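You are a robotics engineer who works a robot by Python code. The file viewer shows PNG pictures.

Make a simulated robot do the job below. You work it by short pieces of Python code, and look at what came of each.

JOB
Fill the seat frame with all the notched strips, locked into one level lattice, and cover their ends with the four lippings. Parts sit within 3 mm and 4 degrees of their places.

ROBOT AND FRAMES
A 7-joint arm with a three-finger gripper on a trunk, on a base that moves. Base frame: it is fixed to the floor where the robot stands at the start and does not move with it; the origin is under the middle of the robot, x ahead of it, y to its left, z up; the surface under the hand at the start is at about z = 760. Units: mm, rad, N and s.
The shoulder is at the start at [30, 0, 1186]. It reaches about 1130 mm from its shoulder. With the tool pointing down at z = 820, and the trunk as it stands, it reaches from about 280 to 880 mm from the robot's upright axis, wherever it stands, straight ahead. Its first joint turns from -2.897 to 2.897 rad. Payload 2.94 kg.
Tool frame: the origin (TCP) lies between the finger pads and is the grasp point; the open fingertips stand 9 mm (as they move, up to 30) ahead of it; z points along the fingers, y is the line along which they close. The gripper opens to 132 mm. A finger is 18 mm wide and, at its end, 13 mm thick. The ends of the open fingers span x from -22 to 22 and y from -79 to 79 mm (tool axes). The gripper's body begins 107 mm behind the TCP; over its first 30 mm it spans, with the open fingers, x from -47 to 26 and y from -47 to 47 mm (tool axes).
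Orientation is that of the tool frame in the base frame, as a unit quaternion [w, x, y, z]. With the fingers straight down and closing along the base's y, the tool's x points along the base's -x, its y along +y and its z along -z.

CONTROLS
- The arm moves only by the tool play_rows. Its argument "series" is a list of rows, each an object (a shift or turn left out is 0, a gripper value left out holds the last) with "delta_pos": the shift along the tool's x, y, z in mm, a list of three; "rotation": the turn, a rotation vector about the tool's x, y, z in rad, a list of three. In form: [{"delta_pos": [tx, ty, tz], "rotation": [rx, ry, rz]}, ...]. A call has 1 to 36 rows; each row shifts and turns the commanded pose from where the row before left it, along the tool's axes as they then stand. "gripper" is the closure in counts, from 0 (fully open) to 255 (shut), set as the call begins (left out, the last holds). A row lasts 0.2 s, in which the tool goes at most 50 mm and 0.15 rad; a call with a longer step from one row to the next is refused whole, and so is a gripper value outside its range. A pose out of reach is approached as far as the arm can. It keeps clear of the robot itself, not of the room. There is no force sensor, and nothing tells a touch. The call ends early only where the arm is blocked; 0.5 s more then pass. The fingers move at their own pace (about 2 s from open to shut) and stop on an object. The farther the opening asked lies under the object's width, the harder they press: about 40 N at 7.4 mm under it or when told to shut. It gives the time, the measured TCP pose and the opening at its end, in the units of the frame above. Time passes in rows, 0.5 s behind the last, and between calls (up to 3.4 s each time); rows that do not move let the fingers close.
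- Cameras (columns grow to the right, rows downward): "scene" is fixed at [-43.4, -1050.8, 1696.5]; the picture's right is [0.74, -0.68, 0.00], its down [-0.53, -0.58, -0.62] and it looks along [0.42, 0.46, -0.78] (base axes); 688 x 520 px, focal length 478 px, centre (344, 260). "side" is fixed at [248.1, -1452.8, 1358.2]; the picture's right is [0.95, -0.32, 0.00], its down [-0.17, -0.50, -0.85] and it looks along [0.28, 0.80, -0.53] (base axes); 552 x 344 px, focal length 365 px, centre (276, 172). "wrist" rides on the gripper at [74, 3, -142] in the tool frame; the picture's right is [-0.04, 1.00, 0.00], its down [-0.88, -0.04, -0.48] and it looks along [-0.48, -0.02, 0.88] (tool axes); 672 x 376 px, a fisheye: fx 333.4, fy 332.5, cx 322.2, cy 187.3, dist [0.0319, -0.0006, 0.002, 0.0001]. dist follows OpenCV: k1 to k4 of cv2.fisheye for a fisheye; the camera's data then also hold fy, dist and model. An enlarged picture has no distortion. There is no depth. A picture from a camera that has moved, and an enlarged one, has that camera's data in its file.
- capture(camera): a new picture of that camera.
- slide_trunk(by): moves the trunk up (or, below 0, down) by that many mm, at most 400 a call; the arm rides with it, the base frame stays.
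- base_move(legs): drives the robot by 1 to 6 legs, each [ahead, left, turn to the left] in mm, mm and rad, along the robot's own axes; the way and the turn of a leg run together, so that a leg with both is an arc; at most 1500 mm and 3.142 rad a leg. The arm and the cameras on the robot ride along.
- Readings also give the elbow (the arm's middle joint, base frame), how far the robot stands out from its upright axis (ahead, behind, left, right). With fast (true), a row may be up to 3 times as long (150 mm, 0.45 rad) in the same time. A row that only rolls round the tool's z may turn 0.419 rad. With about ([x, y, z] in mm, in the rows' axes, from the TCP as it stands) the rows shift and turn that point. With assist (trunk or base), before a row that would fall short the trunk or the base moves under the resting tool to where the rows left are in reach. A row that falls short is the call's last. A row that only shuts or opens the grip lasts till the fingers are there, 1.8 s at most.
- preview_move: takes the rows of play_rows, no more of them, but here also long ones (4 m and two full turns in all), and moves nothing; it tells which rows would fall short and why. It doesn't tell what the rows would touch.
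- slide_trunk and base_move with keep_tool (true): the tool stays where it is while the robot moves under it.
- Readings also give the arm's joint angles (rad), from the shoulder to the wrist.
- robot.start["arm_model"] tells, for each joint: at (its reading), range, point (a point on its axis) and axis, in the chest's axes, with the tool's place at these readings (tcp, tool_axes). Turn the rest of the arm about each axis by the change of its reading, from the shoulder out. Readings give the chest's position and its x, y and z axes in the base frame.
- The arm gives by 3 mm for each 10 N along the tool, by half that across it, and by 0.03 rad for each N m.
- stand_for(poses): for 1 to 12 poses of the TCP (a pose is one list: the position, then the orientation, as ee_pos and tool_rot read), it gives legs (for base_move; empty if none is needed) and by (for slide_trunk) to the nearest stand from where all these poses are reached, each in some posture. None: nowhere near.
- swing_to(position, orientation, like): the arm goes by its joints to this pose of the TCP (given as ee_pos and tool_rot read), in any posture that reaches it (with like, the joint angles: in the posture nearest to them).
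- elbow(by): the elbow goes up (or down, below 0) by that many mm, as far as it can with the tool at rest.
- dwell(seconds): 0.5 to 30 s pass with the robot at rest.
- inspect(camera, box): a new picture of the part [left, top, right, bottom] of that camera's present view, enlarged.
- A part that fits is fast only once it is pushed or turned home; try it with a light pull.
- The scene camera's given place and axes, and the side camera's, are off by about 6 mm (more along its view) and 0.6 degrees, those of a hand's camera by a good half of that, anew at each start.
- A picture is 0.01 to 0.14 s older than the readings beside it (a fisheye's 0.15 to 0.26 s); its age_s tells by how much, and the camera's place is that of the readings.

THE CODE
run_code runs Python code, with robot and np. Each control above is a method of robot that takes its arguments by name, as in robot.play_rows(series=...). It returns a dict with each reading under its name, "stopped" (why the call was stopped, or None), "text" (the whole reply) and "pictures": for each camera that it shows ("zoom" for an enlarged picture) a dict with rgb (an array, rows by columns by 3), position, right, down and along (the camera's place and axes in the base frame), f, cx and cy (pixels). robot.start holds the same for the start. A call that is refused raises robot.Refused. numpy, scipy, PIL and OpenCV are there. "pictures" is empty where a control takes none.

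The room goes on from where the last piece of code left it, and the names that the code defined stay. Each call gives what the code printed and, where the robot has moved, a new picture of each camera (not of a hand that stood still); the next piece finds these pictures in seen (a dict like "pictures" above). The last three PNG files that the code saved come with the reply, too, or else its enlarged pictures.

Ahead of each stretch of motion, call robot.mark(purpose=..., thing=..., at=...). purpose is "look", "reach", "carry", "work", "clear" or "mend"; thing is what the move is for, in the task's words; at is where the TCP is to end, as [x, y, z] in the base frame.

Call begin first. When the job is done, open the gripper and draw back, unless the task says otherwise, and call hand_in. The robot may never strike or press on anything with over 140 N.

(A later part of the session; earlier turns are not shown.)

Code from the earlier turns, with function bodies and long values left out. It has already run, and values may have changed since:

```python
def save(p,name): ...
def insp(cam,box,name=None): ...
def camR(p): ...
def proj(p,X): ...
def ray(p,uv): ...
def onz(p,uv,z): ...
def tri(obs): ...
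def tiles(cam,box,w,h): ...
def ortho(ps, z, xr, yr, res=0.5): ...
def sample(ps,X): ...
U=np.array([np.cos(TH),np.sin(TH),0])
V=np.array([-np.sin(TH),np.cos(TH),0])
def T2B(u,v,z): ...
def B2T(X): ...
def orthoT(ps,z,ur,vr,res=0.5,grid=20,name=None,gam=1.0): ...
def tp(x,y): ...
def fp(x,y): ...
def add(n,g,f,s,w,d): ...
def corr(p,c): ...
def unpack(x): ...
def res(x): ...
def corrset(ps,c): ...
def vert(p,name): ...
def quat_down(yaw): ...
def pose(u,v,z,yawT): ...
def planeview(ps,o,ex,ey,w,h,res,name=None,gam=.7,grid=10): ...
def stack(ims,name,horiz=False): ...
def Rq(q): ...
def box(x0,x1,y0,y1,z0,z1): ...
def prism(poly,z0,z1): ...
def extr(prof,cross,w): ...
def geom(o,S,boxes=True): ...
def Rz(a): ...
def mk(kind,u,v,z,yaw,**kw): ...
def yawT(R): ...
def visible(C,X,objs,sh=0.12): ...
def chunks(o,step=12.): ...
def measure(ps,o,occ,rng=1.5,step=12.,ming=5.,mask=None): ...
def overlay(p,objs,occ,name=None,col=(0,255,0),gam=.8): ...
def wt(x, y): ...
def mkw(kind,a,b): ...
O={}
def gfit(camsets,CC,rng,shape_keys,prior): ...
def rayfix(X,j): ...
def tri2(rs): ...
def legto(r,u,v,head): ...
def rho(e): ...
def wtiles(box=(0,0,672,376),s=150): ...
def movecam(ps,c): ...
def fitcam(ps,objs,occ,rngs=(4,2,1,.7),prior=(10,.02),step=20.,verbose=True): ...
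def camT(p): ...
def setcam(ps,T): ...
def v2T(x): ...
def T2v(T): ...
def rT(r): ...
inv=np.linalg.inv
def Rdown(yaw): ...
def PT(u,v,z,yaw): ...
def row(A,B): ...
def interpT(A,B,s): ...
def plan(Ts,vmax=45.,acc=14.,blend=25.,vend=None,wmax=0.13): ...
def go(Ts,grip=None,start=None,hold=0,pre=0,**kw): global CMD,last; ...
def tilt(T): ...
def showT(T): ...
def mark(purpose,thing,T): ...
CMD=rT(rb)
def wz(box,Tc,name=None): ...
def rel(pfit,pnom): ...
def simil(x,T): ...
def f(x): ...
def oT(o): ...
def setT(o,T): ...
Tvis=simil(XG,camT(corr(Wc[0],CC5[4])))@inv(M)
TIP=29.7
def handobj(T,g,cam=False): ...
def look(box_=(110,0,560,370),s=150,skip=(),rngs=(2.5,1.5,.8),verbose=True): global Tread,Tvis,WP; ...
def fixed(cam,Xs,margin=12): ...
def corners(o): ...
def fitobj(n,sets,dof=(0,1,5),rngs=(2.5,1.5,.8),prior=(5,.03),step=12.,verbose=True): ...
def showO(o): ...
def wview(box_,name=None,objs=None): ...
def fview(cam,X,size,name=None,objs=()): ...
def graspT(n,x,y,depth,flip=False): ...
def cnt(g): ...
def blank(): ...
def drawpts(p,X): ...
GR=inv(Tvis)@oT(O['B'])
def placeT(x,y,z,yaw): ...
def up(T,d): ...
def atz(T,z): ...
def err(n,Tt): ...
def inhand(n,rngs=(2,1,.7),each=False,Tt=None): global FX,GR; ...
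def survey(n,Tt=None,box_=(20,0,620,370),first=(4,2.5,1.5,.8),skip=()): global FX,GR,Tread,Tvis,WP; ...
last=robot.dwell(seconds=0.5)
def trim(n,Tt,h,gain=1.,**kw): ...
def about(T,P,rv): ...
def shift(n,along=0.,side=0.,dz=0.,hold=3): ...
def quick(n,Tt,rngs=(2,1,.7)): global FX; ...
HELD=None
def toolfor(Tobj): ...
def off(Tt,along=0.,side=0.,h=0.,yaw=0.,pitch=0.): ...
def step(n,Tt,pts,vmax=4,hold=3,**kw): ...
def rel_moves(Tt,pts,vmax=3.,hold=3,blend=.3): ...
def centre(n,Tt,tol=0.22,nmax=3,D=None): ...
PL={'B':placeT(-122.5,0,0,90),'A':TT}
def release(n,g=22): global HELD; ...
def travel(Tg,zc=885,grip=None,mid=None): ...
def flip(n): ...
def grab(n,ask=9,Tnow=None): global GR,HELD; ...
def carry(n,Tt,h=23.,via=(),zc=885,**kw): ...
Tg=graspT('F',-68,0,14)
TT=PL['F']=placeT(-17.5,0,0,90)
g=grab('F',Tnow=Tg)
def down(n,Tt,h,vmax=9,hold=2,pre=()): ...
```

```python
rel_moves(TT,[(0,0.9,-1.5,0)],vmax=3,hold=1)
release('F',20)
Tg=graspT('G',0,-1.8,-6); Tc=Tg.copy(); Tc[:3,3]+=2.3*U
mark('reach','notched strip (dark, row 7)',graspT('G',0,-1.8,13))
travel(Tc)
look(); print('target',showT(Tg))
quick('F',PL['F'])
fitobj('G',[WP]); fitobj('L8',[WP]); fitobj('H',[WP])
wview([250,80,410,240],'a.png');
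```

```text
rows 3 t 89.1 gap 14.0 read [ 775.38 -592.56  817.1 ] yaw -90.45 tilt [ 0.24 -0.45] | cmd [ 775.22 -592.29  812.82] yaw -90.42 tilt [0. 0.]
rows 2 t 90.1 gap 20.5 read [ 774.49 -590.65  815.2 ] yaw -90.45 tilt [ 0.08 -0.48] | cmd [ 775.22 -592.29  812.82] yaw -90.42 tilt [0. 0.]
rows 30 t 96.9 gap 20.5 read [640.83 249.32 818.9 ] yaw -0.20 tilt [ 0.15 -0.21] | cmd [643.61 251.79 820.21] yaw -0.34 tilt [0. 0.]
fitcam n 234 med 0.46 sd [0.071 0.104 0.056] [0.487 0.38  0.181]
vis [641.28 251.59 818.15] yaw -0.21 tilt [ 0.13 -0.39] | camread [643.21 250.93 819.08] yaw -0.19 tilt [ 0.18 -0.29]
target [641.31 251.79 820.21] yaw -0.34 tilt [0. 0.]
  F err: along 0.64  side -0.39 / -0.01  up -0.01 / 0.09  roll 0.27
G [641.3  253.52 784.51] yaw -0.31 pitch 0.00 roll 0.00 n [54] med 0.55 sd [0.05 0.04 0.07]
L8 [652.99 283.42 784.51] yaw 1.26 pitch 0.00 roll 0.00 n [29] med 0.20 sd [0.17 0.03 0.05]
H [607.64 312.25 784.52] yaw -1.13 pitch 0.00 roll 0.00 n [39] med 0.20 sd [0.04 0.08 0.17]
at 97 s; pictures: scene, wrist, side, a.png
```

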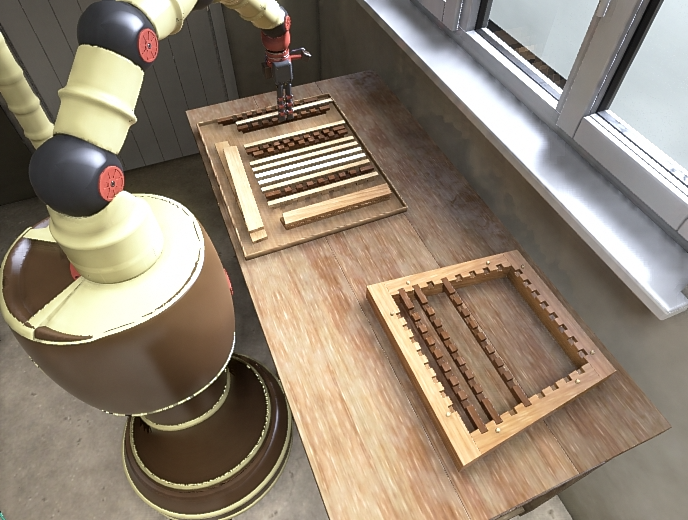

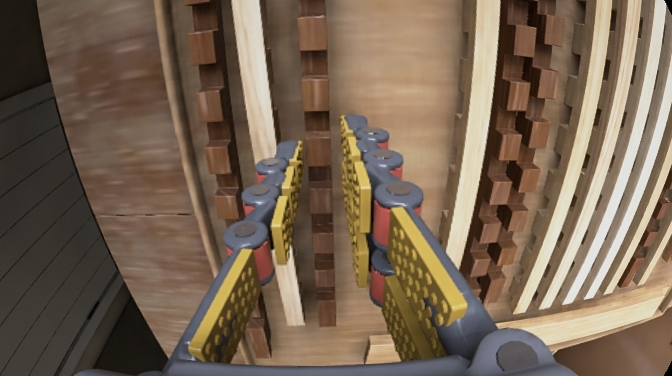

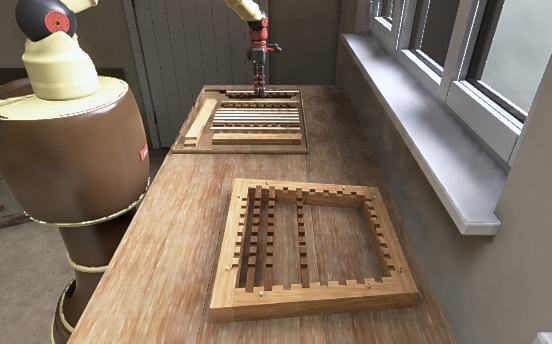

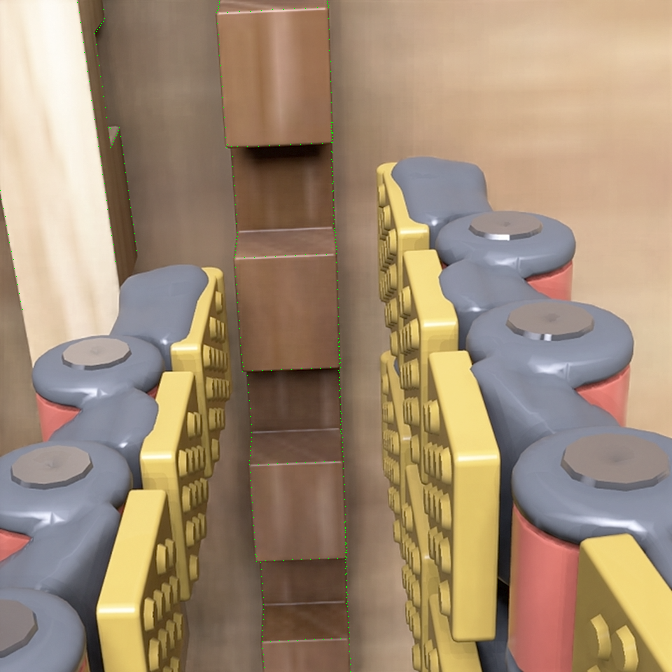

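```python
def dip(n,depth,vmax=7,**kw):
    go([up(CMD,(O[n]['t'][2]-depth+TIP)-Tvis[2,3])],vmax=vmax,acc=5,hold=2); look(**kw)
    wview([250,80,410,240],'a.png')
dip('G',13)
```

```text
rows 7 t 98.4 gap 20.5 read [642.91 251.85 802.5 ] yaw -0.20 tilt [ 0.15 -0.21] | cmd [643.61 251.79 803.27] yaw -0.34 tilt [0. 0.]
fitcam n 179 med 0.43 sd [0.082 0.135 0.062] [0.65  0.486 0.237]
vis [642.63 251.97 802.47] yaw -0.19 tilt [ 0.1  -0.39] | camread [644.18 253.76 801.65] yaw -0.26 tilt [ 0.21 -0.34]
at 98 s; pictures: scene, wrist, side, a.png
```

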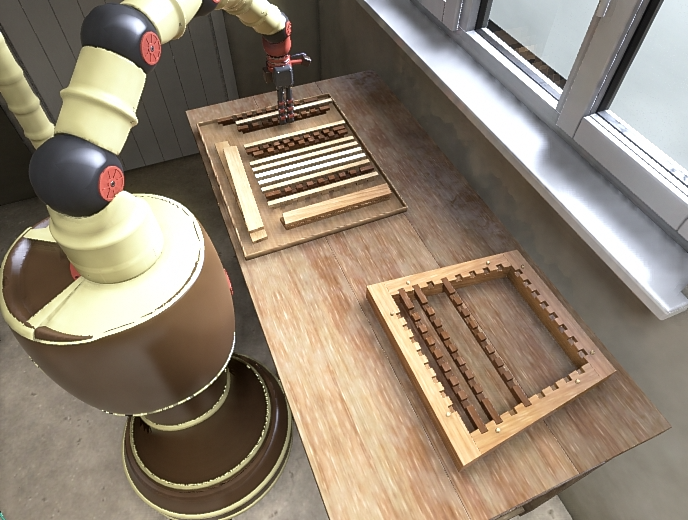

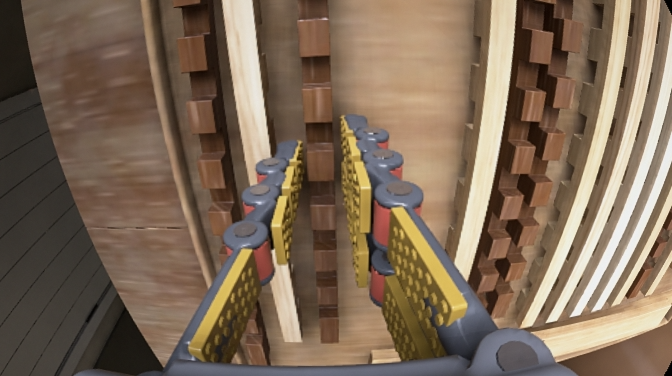

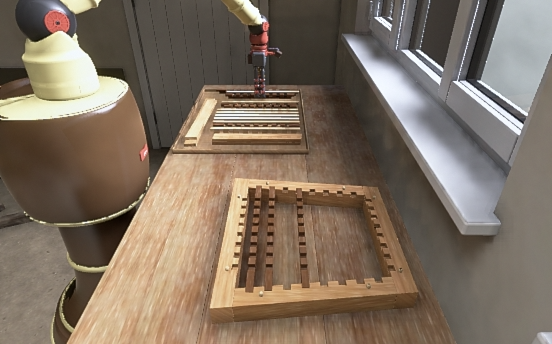

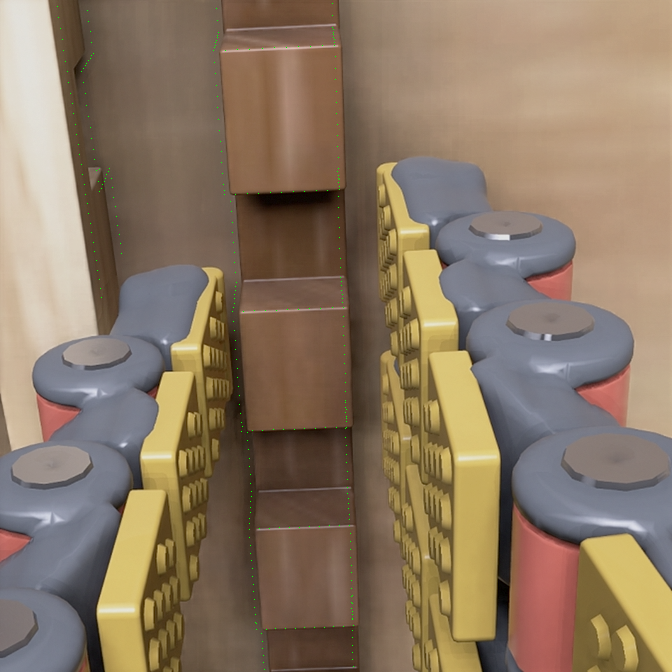

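```python
TT=PL['G']=placeT(87.5,0,0,90)
mark('carry','notched strip (dark, row 7)',up(TT,18))
g=grab('G')
if 12<g<16: carry('G',TT,h=21)
blank()
```

```text
rows 2 t 99.8 gap 13.8 read [643.06 252.01 802.2 ] yaw -0.31 tilt [-0.02 -0.58] | cmd [643.61 251.79 803.27] yaw -0.34 tilt [0. 0.]
rows 31 t 106.8 gap 13.8 read [ 880.11 -661.24  845.1 ] yaw -89.88 tilt [ 0.18 -0.55] | cmd [ 880.61 -662.4   840.96] yaw -90.42 tilt [-0.  -0.1]
fixed cams only:  G err: along 1.86  side -1.25 / 1.41  up 24.25 / 22.06  roll -0.29
fitcam n 314 med 0.42 sd [0.076 0.053 0.037] [0.225 0.284 0.148]
vis [ 880.02 -661.07  843.41] yaw -89.96 tilt [-0.01 -0.47] | camread [ 879.88 -661.57  844.43] yaw -89.93 tilt [ 0.03 -0.4 ]
G [ 879.91 -659.16  826.2 ] yaw 90.03 pitch -0.50 roll -0.18 n [35, 75, 45] med 0.42 sd [0.04 0.03 0.07 0.09 0.08 0.04]
  GR [-2.05  0.1  17.2 ] [-0.1  0.5  3.3]
  G err: along 1.91  side -1.28 / 1.13  up 24.21 / 21.56  roll -0.18
at 107 s; pictures: scene, wrist, side, z.png
```

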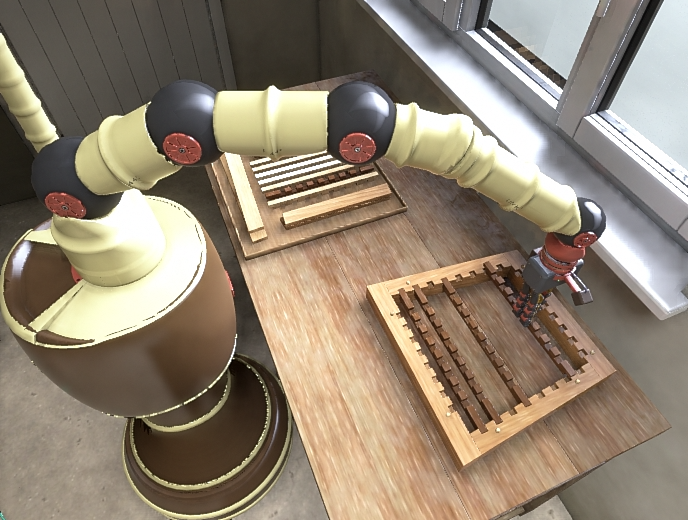

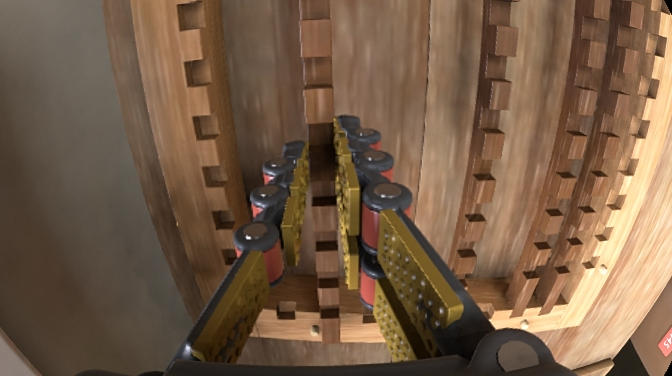

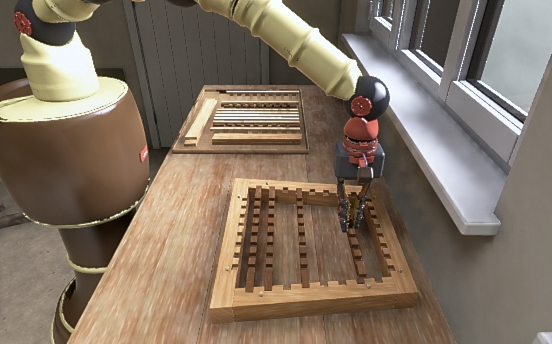

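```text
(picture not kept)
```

```python
def lower(n,Tt,h,along=0.,side=0.,hmid=None,**kw):
    D=inv(Tt)@oT(O[n]); pts=[(along,side,h)]
    if hmid is not None: pts=[(along,side,hmid)]+pts
    go([toolfor(off(Tt,*p)) for p in pts],start=Tvis,vmax=6,acc=5,blend=1.,hold=3,wmax=0.012); return survey(n,Tt,first=(2.5,1.5,.8),**kw)
lower('G',TT,12.3,along=0.1,hmid=21); blank()
```

```text
rows 7 t 108.3 gap 13.8 read [ 881.33 -663.78  835.4 ] yaw -90.45 tilt [0.16 0.03] | cmd [ 880.49 -664.29  830.35] yaw -90.88 tilt [0.01 0.4 ]
fixed cams only:  G err: along -0.59  side -0.95 / -0.86  up 12.94 / 13.69  roll -0.33
fitcam n 286 med 0.43 sd [0.084 0.054 0.038] [0.25  0.335 0.154]
vis [ 880.6  -663.16  834.  ] yaw -90.45 tilt [0.09 0.02] | camread [ 881.83 -663.61  833.78] yaw -90.37 tilt [0.2 0.1]
G [ 880.68 -661.69  816.67] yaw 89.59 pitch 0.13 roll -0.39 n [35, 77, 45] med 0.30 sd [0.04 0.03 0.06 0.09 0.07 0.04]
  GR [-1.46 -0.04 17.33] [ 0.7 -1.8  5.2]
  G err: along -0.62  side -0.90 / -0.82  up 13.02 / 13.69  roll -0.39
at 108 s; pictures: scene, wrist, side, z.png
```

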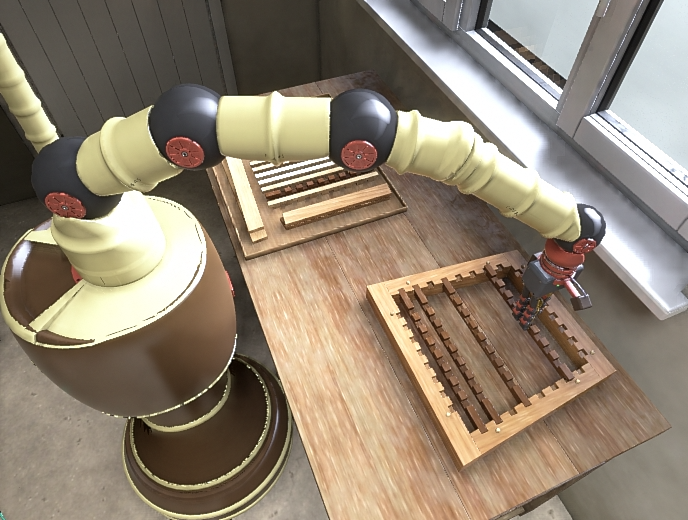

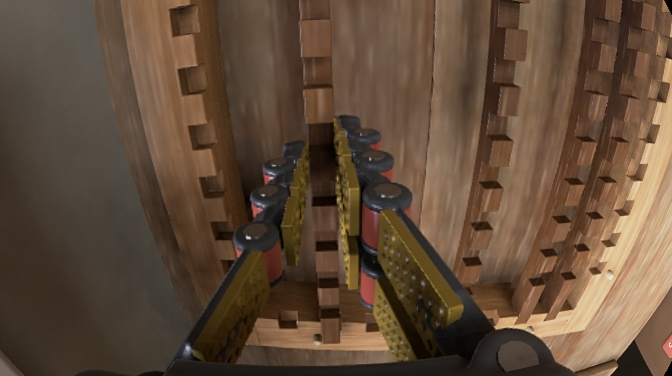

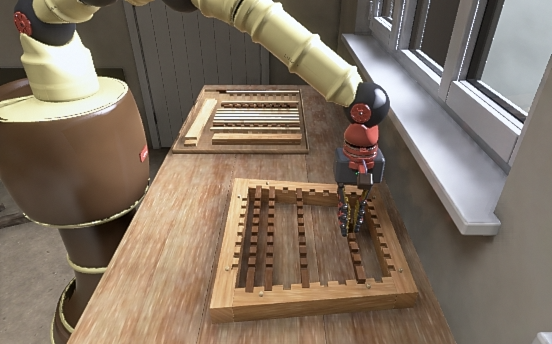

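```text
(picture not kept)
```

```python
def bstep(n,Tt,d,hold=2,vmax=4):
    T=CMD.copy(); T[:3,3]+=d; O[n]['t']=O[n]['t']+d; go([T],vmax=vmax,acc=5,hold=hold); return quick(n,Tt,rngs=(3,1.5,.7))
bstep('G',TT,np.array([-1,1,-2.])); blank()
```

```text
rows 4 t 109.4 gap 13.8 read [ 880.52 -662.69  831.3 ] yaw -90.45 tilt [0.16 0.03] | cmd [ 879.21 -663.68  828.35] yaw -90.88 tilt [0.01 0.4 ]
  G err: along 0.44  side -0.37 / -0.42  up 9.21 / 9.84  roll -0.36
at 109 s; pictures: scene, wrist, side, z.png
```

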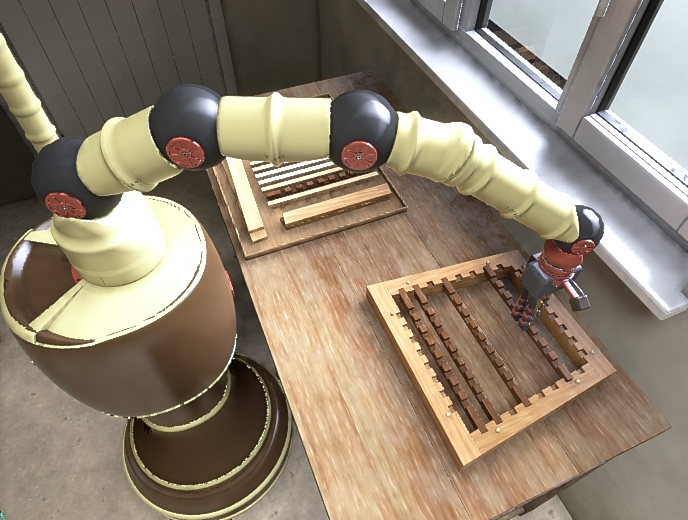

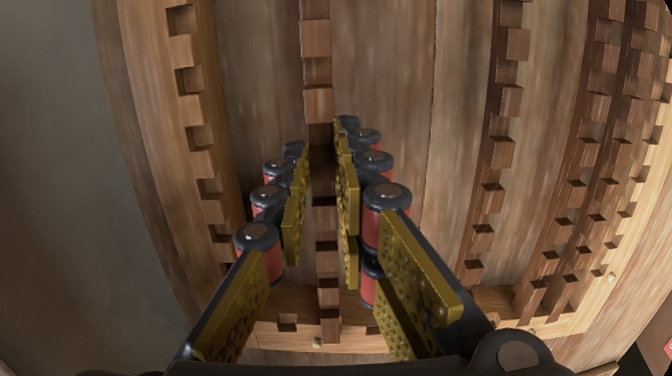

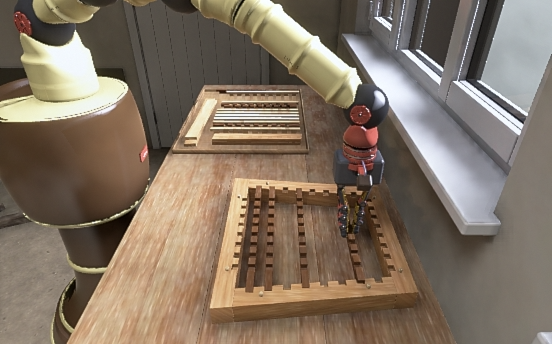

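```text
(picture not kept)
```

```python
def seat(n,Tt,extra=1.2,side=0.5,along=0.3):
    D=inv(Tt)@oT(O[n]); dz=-D[2,3]-extra
    rel_moves(Tt,[(0,0,dz*0.6,0),(along,side,dz,0)],vmax=4,hold=2,blend=1); setT(O[n],Tt)
    return quick(n,Tt,rngs=(4,2,1,.7))
seat('G',TT,side=0.7,along=0.1); blank()
```

```text
rows 6 t 110.7 gap 13.8 read [ 878.7  -663.54  821.  ] yaw -90.45 tilt [0.16 0.03] | cmd [ 878.51 -663.58  817.62] yaw -90.88 tilt [0.01 0.4 ]
  G err: along -0.29  side -0.12 / 0.16  up 0.13 / 0.30  roll -0.30
at 111 s; pictures: scene, wrist, side, z.png
```

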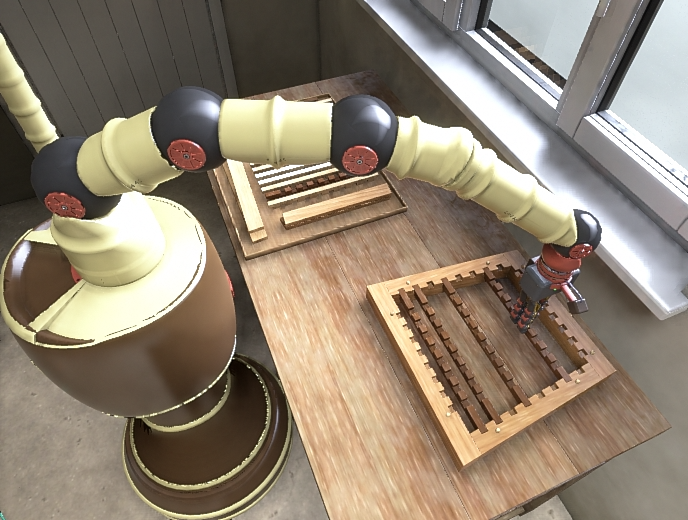

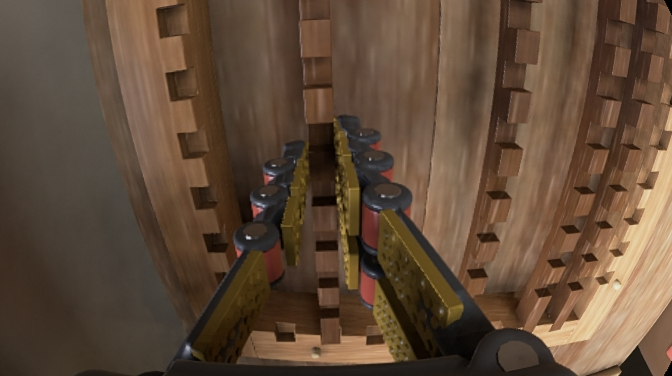

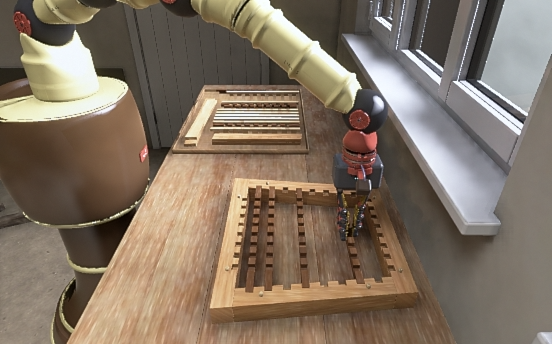

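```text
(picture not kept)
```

```python
rel_moves(TT,[(0.9,0,0,0)],vmax=2,hold=1)
release('G',20)
fitobj('L8',[fixed('scene',corners(O['L8'])),fixed('side',corners(O['L8']))],rngs=(3,1.5,.7))
def gap(a,b,u):
    def vv(n): o=O[n]; c=B2T(o['t']); return c[1]+(u-c[0])*np.tan(np.radians((yawT(o['R'])+90)%180-90))
    return abs(vv(a)-vv(b))-14
print([round(gap('H','L8',u),1) for u in (607.6,575.6,543.6)])
Tg=graspT('H',-32,1.8,-6,True); Tc=Tg.copy(); Tc[:3,3]+=2.0*U; Tc[2,3]+=1
mark('reach','notched strip (dark, row 3)',graspT('H',-32,1.8,6,True))
travel(Tc)
look(); print('target',showT(Tg))
quick('G',PL['G'])
fitobj('L8',[WP]); fitobj('H',[WP]); print([round(gap('H','L8',u),1) for u in (607.6,575.6,543.6)])
wview([250,80,410,240],'a.png');
```

```text
rows 3 t 111.4 gap 13.8 read [ 878.7  -663.54  821.  ] yaw -90.45 tilt [0.16 0.03] | cmd [ 878.52 -662.68  817.62] yaw -90.88 tilt [0.01 0.4 ]
rows 2 t 112.4 gap 20.4 read [ 878.79 -662.03  821.4 ] yaw -90.45 tilt [0.07 0.09] | cmd [ 878.52 -662.68  817.62] yaw -90.88 tilt [0.01 0.4 ]
L8 [652.57 285.16 784.51] yaw 0.72 pitch 0.00 roll 0.00 n [10, 98] med 0.58 sd [0.1  0.12 0.16]
[np.float64(13.7), np.float64(14.7), np.float64(15.7)]
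rows 33 t 119.9 gap 20.4 read [577.33 315.41 823.8 ] yaw 179.11 tilt [0.11 0.02] | cmd [577.68 314.68 821.22] yaw 178.87 tilt [0. 0.]
fitcam n 171 med 0.55 sd [0.147 0.08  0.119] [0.441 0.675 0.19 ]
vis [576.36 315.47 824.09] yaw 179.00 tilt [0.04 0.07] | camread [577.4  315.2  824.01] yaw 179.01 tilt [0.07 0.15]
target [575.68 314.68 820.22] yaw 178.87 tilt [0. 0.]
  G err: along -0.23  side -0.27 / -0.01  up 0.07 / 0.11  roll 0.40
L8 [653.19 285.19 784.51] yaw 0.75 pitch 0.00 roll 0.00 n [43] med 0.16 sd [0.12 0.02 0.04]
H [607.59 312.26 784.52] yaw -1.21 pitch 0.00 roll 0.00 n [84] med 0.62 sd [0.05 0.02 0.04]
[np.float64(13.7), np.float64(14.8), np.float64(15.8)]
at 120 s; pictures: scene, wrist, side, a.png
```

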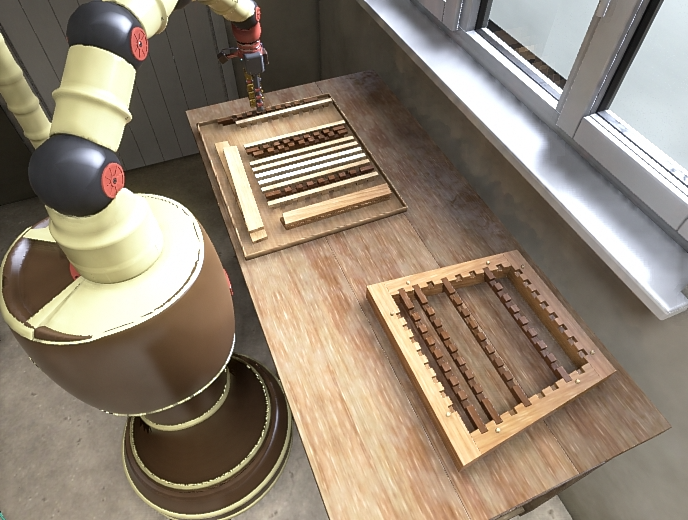

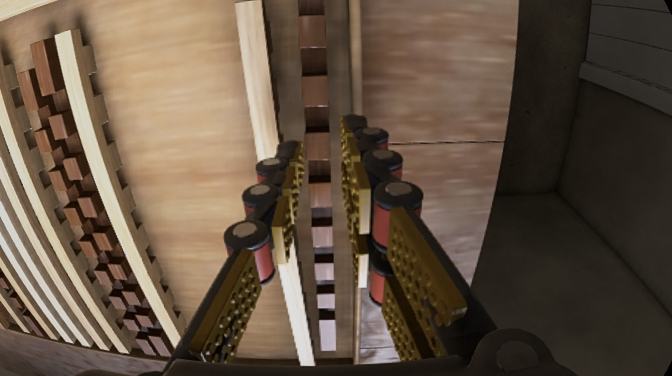

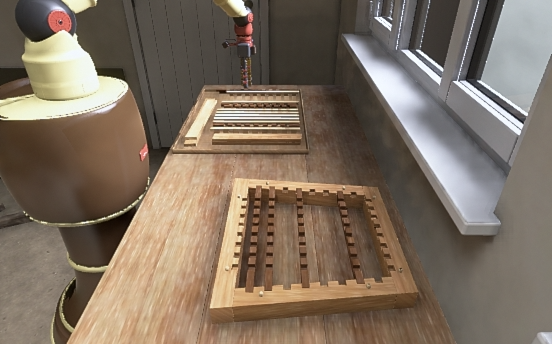

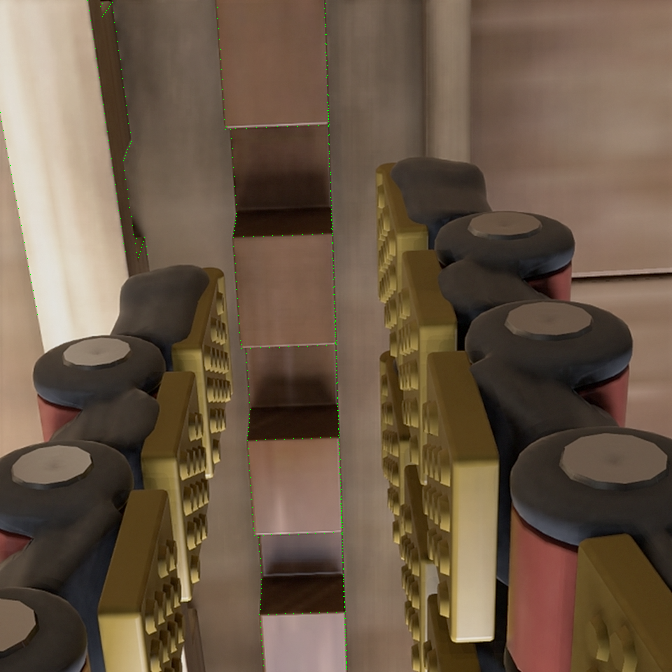

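```python
def dip(n,depth,vmax=5,dv=0.,du=0.,**kw):
    A=up(CMD,min(0,(O[n]['t'][2]+2.5+TIP)-Tvis[2,3])); B=up(CMD,(O[n]['t'][2]-depth+TIP)-Tvis[2,3])
    for T in (A,B): T[:3,3]+=dv*V+du*U
    go([A,B],vmax=vmax,acc=5,hold=3,blend=1); look(**kw)
    wview([250,80,410,240],'a.png')
dip('H',6,dv=-0.5,du=-0.5)
```

```text
rows 8 t 121.6 gap 20.4 read [574.82 314.1  806.5 ] yaw 178.99 tilt [0.09 0.13] | cmd [577.18 314.18 805.34] yaw 178.87 tilt [0. 0.]
fitcam n 125 med 0.50 sd [0.154 0.1   0.167] [0.558 0.862 0.268]
vis [574.92 314.44 806.55] yaw 178.97 tilt [-0.01 -0.01] | camread [575.84 313.08 806.31] yaw 179.06 tilt [0.06 0.04]
at 122 s; pictures: scene, wrist, side, a.png
```

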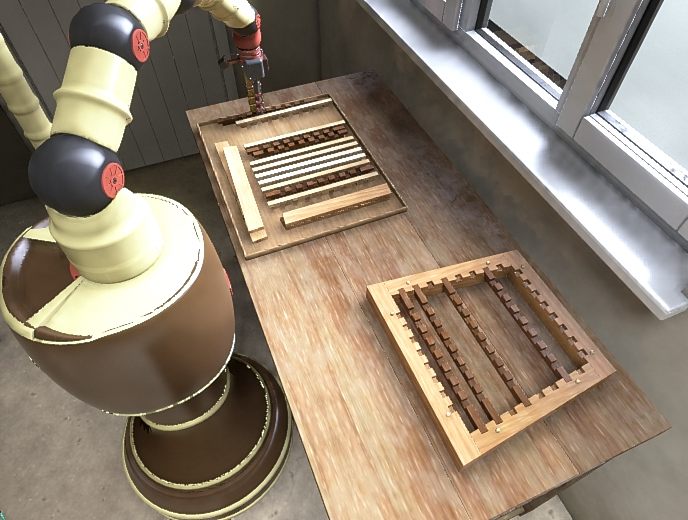

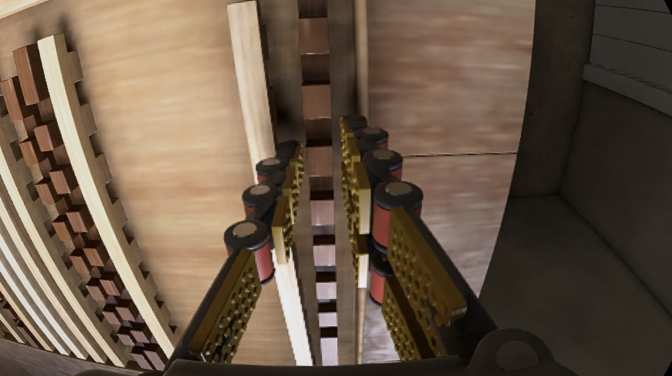

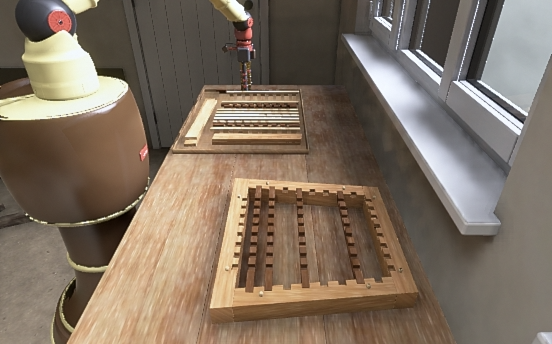

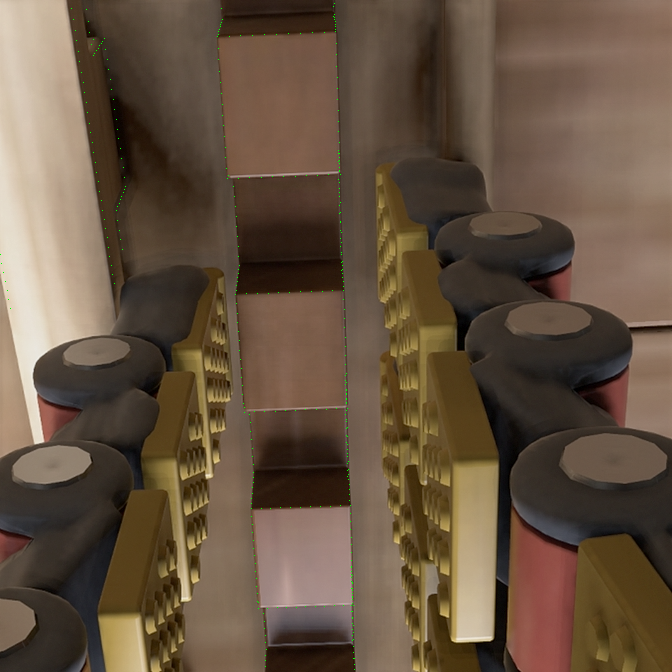

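```python
TT=PL['H']=placeT(-52.5,0,0,90)
mark('carry','notched strip (dark, row 3)',up(TT,22))
g=grab('H')
if 12<g<16:
    carry('H',TT,h=22)
    lower('H',TT,12.8,along=0.1,hmid=21)
blank()
```

```text
rows 2 t 123.0 gap 14.1 read [575.01 314.16 806.2 ] yaw 178.99 tilt [ 0.02 -0.11] | cmd [577.18 314.18 805.34] yaw 178.87 tilt [0. 0.]
rows 33 t 130.3 gap 14.1 read [ 740.68 -691.1   844.4 ] yaw -90.29 tilt [ 0.12 -0.23] | cmd [ 740.38 -692.74  846.05] yaw -90.42 tilt [-0.   -0.01]
fixed cams only:  H err: along 0.52  side -0.93 / -0.94  up 20.77 / 19.16  roll -0.70
fitcam n 347 med 0.40 sd [0.046 0.057 0.031] [0.257 0.177 0.11 ]
vis [ 740.51 -693.32  845.14] yaw -90.35 tilt [ 0.08 -0.15] | camread [ 741.81 -691.73  844.12] yaw -90.39 tilt [ 0.09 -0.17]
H [ 740.76 -659.53  823.28] yaw 89.58 pitch -0.27 roll -0.67 n [25, 81, 50] med 0.41 sd [0.05 0.03 0.07 0.08 0.09 0.03]
  GR [-33.85  -0.02  21.76] [-1.1  2.1 10.2]
  H err: along 0.52  side -0.95 / -0.91  up 20.75 / 19.18  roll -0.67
rows 7 t 131.8 gap 14.1 read [ 739.74 -693.23  841.  ] yaw -90.29 tilt [0.27 0.37] | cmd [ 739.46 -693.23  838.72] yaw -90.43 tilt [-0.08  0.26]
fixed cams only:  H err: along -0.91  side 0.05 / 0.06  up 14.78 / 15.99  roll -0.72
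fitcam n 320 med 0.40 sd [0.048 0.067 0.032] [0.32  0.184 0.119]
vis [ 739.46 -693.38  839.97] yaw -90.35 tilt [0.2  0.36] | camread [ 740.43 -695.22  840.89] yaw -90.41 tilt [0.25 0.34]
H [ 739.77 -660.98  818.67] yaw 89.58 pitch 0.19 roll -0.68 n [39, 84, 51] med 0.42 sd [0.04 0.03 0.06 0.08 0.07 0.03]
  GR [-32.26  -0.04  21.5 ] [-1.2  2.9  8.5]
  H err: along -0.94  side 0.05 / 0.04  up 14.80 / 15.92  roll -0.68
at 132 s; pictures: scene, wrist, side, z.png
```

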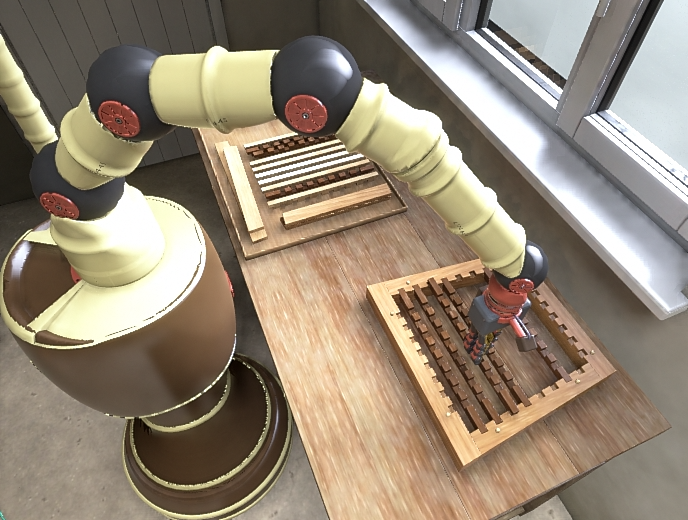

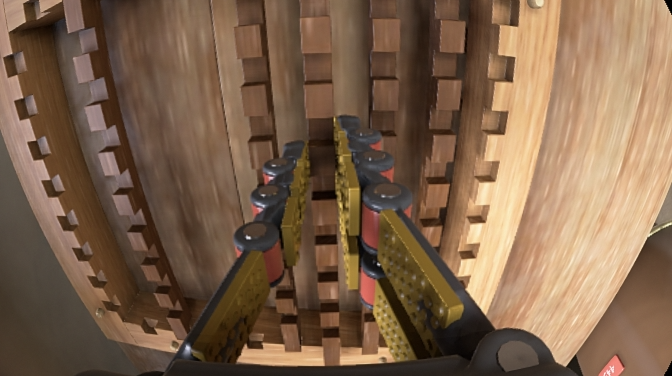

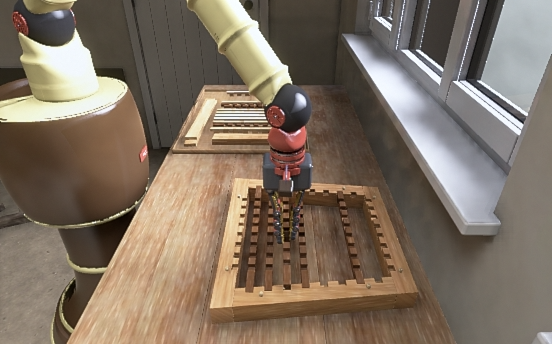

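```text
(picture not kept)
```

```python
def tstep(n,Tt,along,side,dz,hold=2,vmax=4,yaw=0.):
    rel_moves(Tt,[(along,side,dz,yaw)],vmax=vmax,hold=hold); O[n]['t']=O[n]['t']+Tt[:3,:3]@[along,side,dz]; return quick(n,Tt,rngs=(3,1.5,.7))
tstep('H',TT,1.0,0,-3.5); blank()
```

```text
rows 5 t 132.9 gap 14.1 read [ 738.52 -692.5   837.4 ] yaw -90.29 tilt [0.27 0.37] | cmd [ 739.47 -692.23  835.22] yaw -90.43 tilt [-0.08  0.26]
  H err: along -0.57  side 0.42 / 0.43  up 11.63 / 12.86  roll -0.68
at 133 s; pictures: scene, wrist, side, z.png
```

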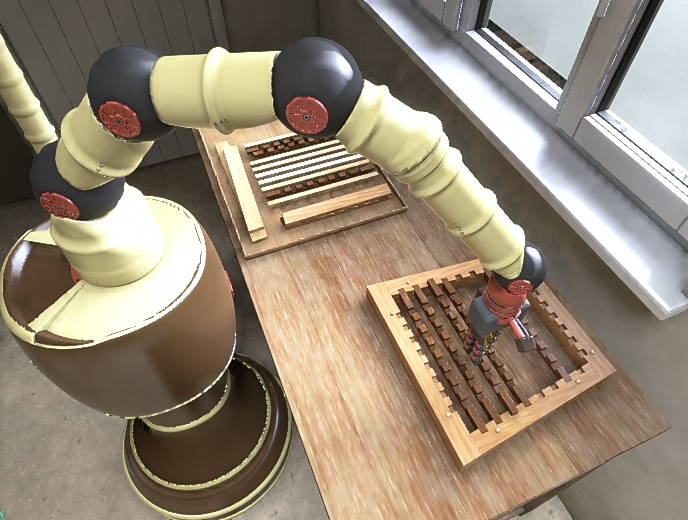

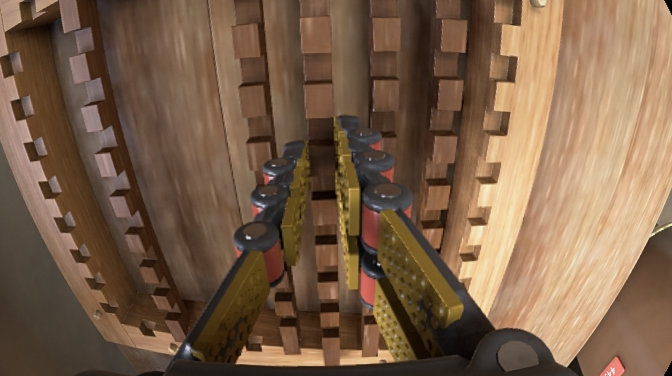

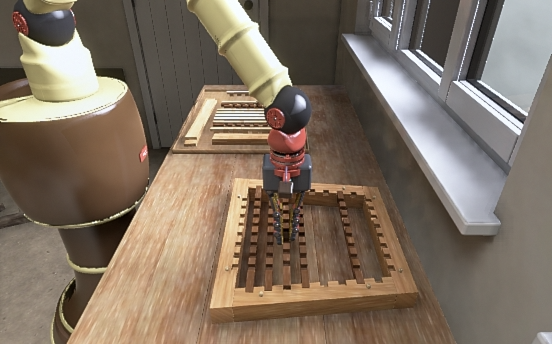

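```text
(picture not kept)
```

```python
rel_moves(TT,[(0.5,-0.3,-0.8,0),(0.5,-0.3,-5.2,0)],vmax=3,hold=2); O['H']['t'][2]-=5; quick('H',TT,rngs=(4,2,1,.7)); blank()
```

```text
rows 5 t 134.0 gap 14.1 read [ 739.65 -691.78  832.3 ] yaw -90.54 tilt [0.2  0.28] | cmd [ 739.78 -691.73  830.02] yaw -90.43 tilt [-0.08  0.26]
  H err: along 0.66  side 0.40 / -0.55  up 4.49 / 9.55  roll -0.48
at 134 s; pictures: scene, wrist, side, z.png
```

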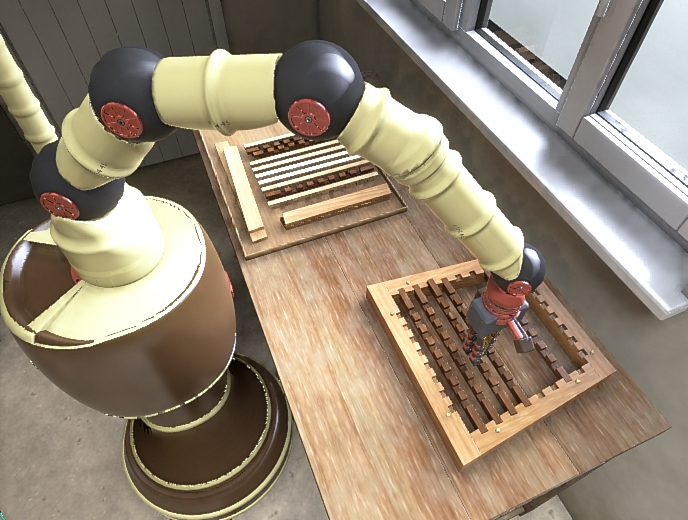

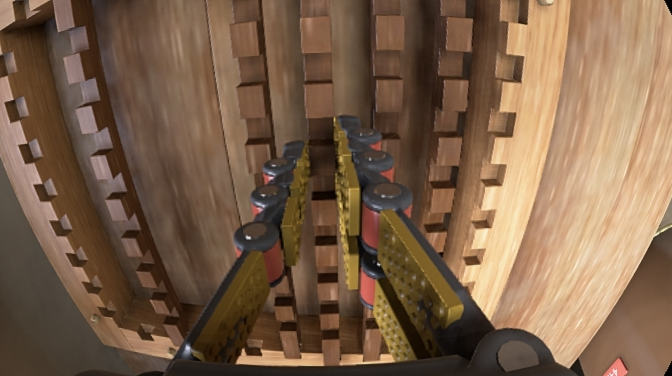

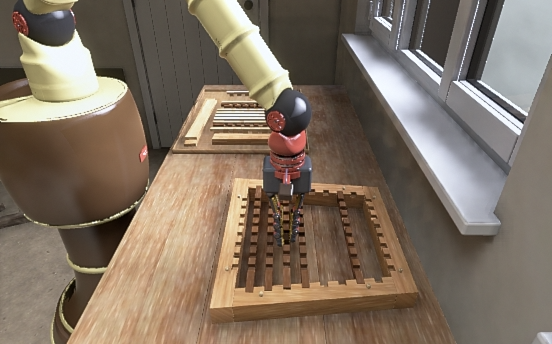

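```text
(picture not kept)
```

```python
rel_moves(TT,[(0,0.3,-3,0),(0,0.3,-8.3,0)],vmax=3,hold=2,blend=1); setT(O['H'],TT); quick('H',TT,rngs=(6,4,2,1,.7)); blank()
```

```text
rows 6 t 135.3 gap 14.1 read [ 738.18 -692.73  824.4 ] yaw -90.29 tilt [-0.03  0.16] | cmd [ 739.48 -691.73  821.72] yaw -90.43 tilt [-0.08  0.26]
  H err: along 0.20  side 0.41 / 0.34  up 0.20 / 0.12  roll 0.12
at 135 s; pictures: scene, wrist, side, z.png
```

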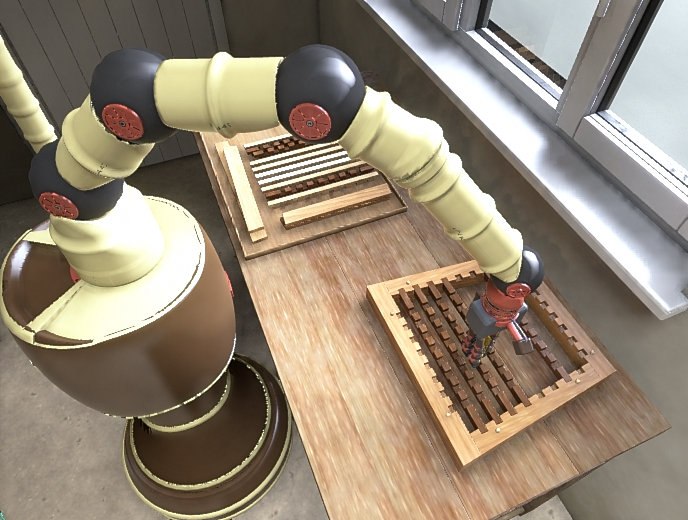

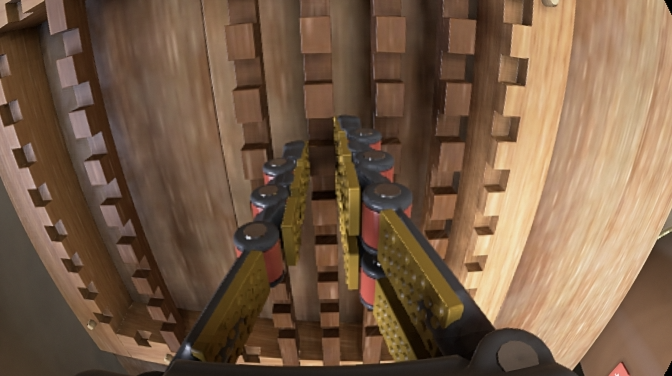

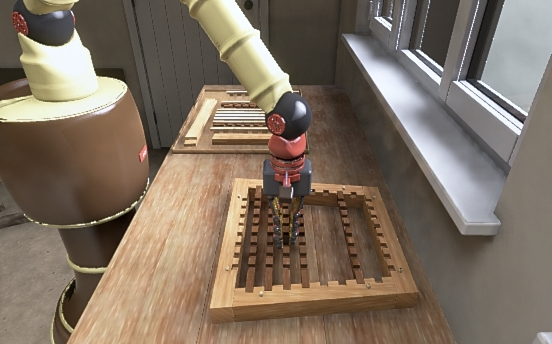

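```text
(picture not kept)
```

```python
release('H',18)
Tg=graspT('C',32,-1.0,-5); Tc=Tg.copy(); Tc[:3,3]+=2.3*U; Tc[2,3]+=1
mark('reach','notched strip (dark, row 5)',graspT('C',32,-1,12))
travel(Tc)
look(); print('target',showT(Tg))
quick('H',PL['H'])
for n in ('C','L1','L2'): fitobj(n,[WP])
print(gap('C','L2',674),gap('C','L1',674))
def clear(n,g=None):
    """pad and back positions of the fingers across the part (its y, plus = left)"""
    o=O[n]; g=last['finger_gap'] if g is None else g; tip=(Tvis@[0,0,TIP,1])[:3]; q=(tip-o['t'])@o['R']; s=np.sign(o['R'][:,1]@V) if abs(o['R'][:,1]@V)>.5 else np.sign(o['R'][:,1]@U)
    y=q[1]*s; w=7 if o['kind']!='lip' else 20
    print('  tip in',n,'x %.1f y %.2f h %.1f'%(q[0],y,q[2]),' pad clear left %.2f right %.2f'%(y+g/2-w,g/2-y-w)); return y
clear('C'); wview([250,80,410,240],'a.png');
```

```text
rows 2 t 136.4 gap 18.3 read [ 738.75 -691.04  822.4 ] yaw -90.29 tilt [0.04 0.25] | cmd [ 739.48 -691.73  821.72] yaw -90.43 tilt [-0.08  0.26]
rows 24 t 142.0 gap 18.3 read [676.82 -63.2  821.  ] yaw -0.89 tilt [ 0.24 -0.08] | cmd [676.07 -64.09 820.23] yaw -0.93 tilt [-0.  0.]
fitcam n 234 med 0.34 sd [0.128 0.063 0.053] [0.296 0.574 0.189]
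vis [675.59 -62.69 820.05] yaw -0.90 tilt [ 0.11 -0.17] | camread [677.09 -63.07 819.57] yaw -0.97 tilt [ 0.2  -0.17]
target [673.77 -64.09 819.23] yaw -0.93 tilt [0. 0.]
  H err: along 0.24  side 0.42 / 0.38  up 0.14 / 0.03  roll 0.37
C [641.9  -62.57 784.53] yaw -0.97 pitch 0.00 roll 0.00 n [48] med 0.43 sd [0.05 0.04 0.07]
L1 [655.87 -94.83 784.53] yaw -0.02 pitch 0.00 roll 0.00 n [13] med 0.41 sd [2.11 0.05 0.09]
L2 [654.06 -36.47 784.53] yaw -0.33 pitch 0.00 roll 0.00 n [32] med 0.13 sd [1.15 0.03 0.04]
12.530143426042002 17.72022558446914
  tip in C x 33.7 y 0.36 h 5.8  pad clear left 2.51 right 1.79
at 142 s; pictures: scene, wrist, side, a.png
```

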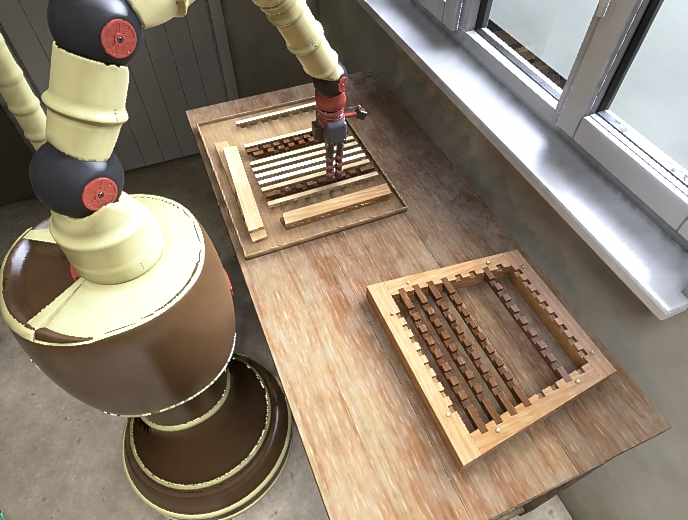

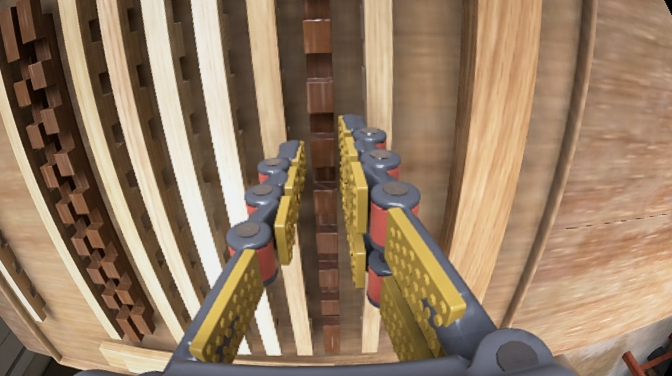

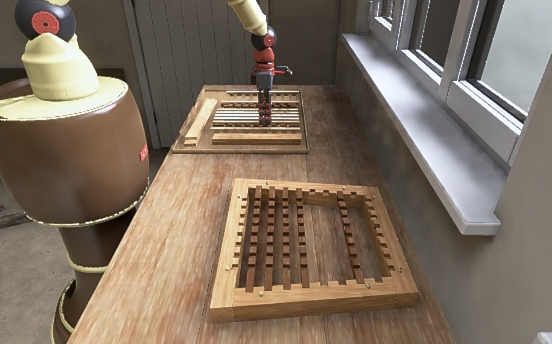

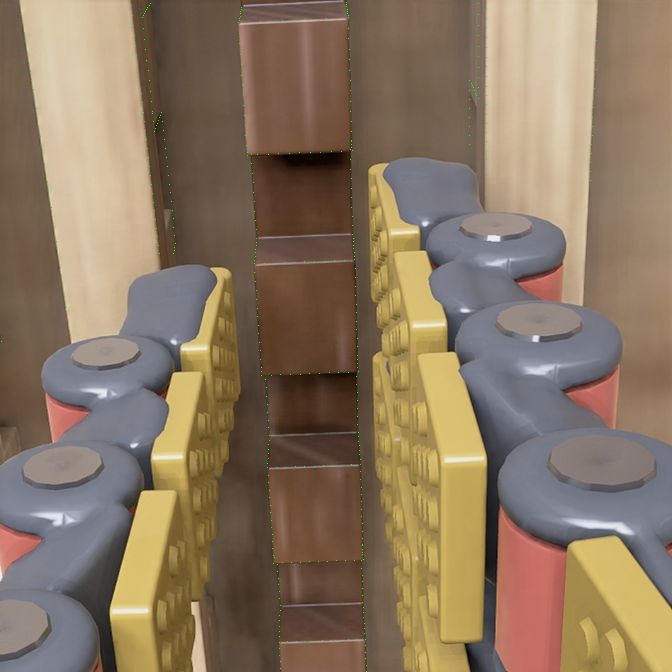

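```python
O['L1']=mk('light',639.29,-94.415,784.534,-0.34,L=322.); O['L2']=mk('light',639.6,-36.40,784.531,-0.32,L=322.)
dip('C',5,dv=-1.5,du=-1.0,vmax=3.5,skip=('C','L1','L2')); fitobj('C',[WP]); clear('C')
for n in ('L1','L2'): fitobj(n,[WP],dof=(1,5))
wview([250,80,410,240],'a.png');
```

```text
rows 8 t 143.6 gap 18.3 read [673.47 -66.61 810.4 ] yaw -0.89 tilt [ 0.13 -0.09] | cmd [675.07 -65.59 809.42] yaw -0.93 tilt [-0.  0.]
fitcam n 148 med 0.22 sd [0.18  0.098 0.061] [0.406 0.875 0.297]
vis [674.29 -65.87 809.74] yaw -0.90 tilt [ 0.08 -0.18] | camread [674.95 -65.94 809.95] yaw -0.96 tilt [ 0.14 -0.09]
C [641.87 -63.29 784.53] yaw -1.12 pitch 0.00 roll 0.00 n [57] med 0.61 sd [0.05 0.03 0.07]
  tip in C x 32.5 y -2.04 h -4.5  pad clear left 0.11 right 4.19
L1 [639.29 -95.1  784.53] yaw 0.04 pitch 0.00 roll 0.00 n [14] med 0.35 sd [0.06 0.1 ]
L2 [639.6  -36.38 784.53] yaw -0.32 pitch 0.00 roll 0.00 n [31] med 0.17 sd [0.03 0.05]
at 144 s; pictures: scene, wrist, side, a.png
```

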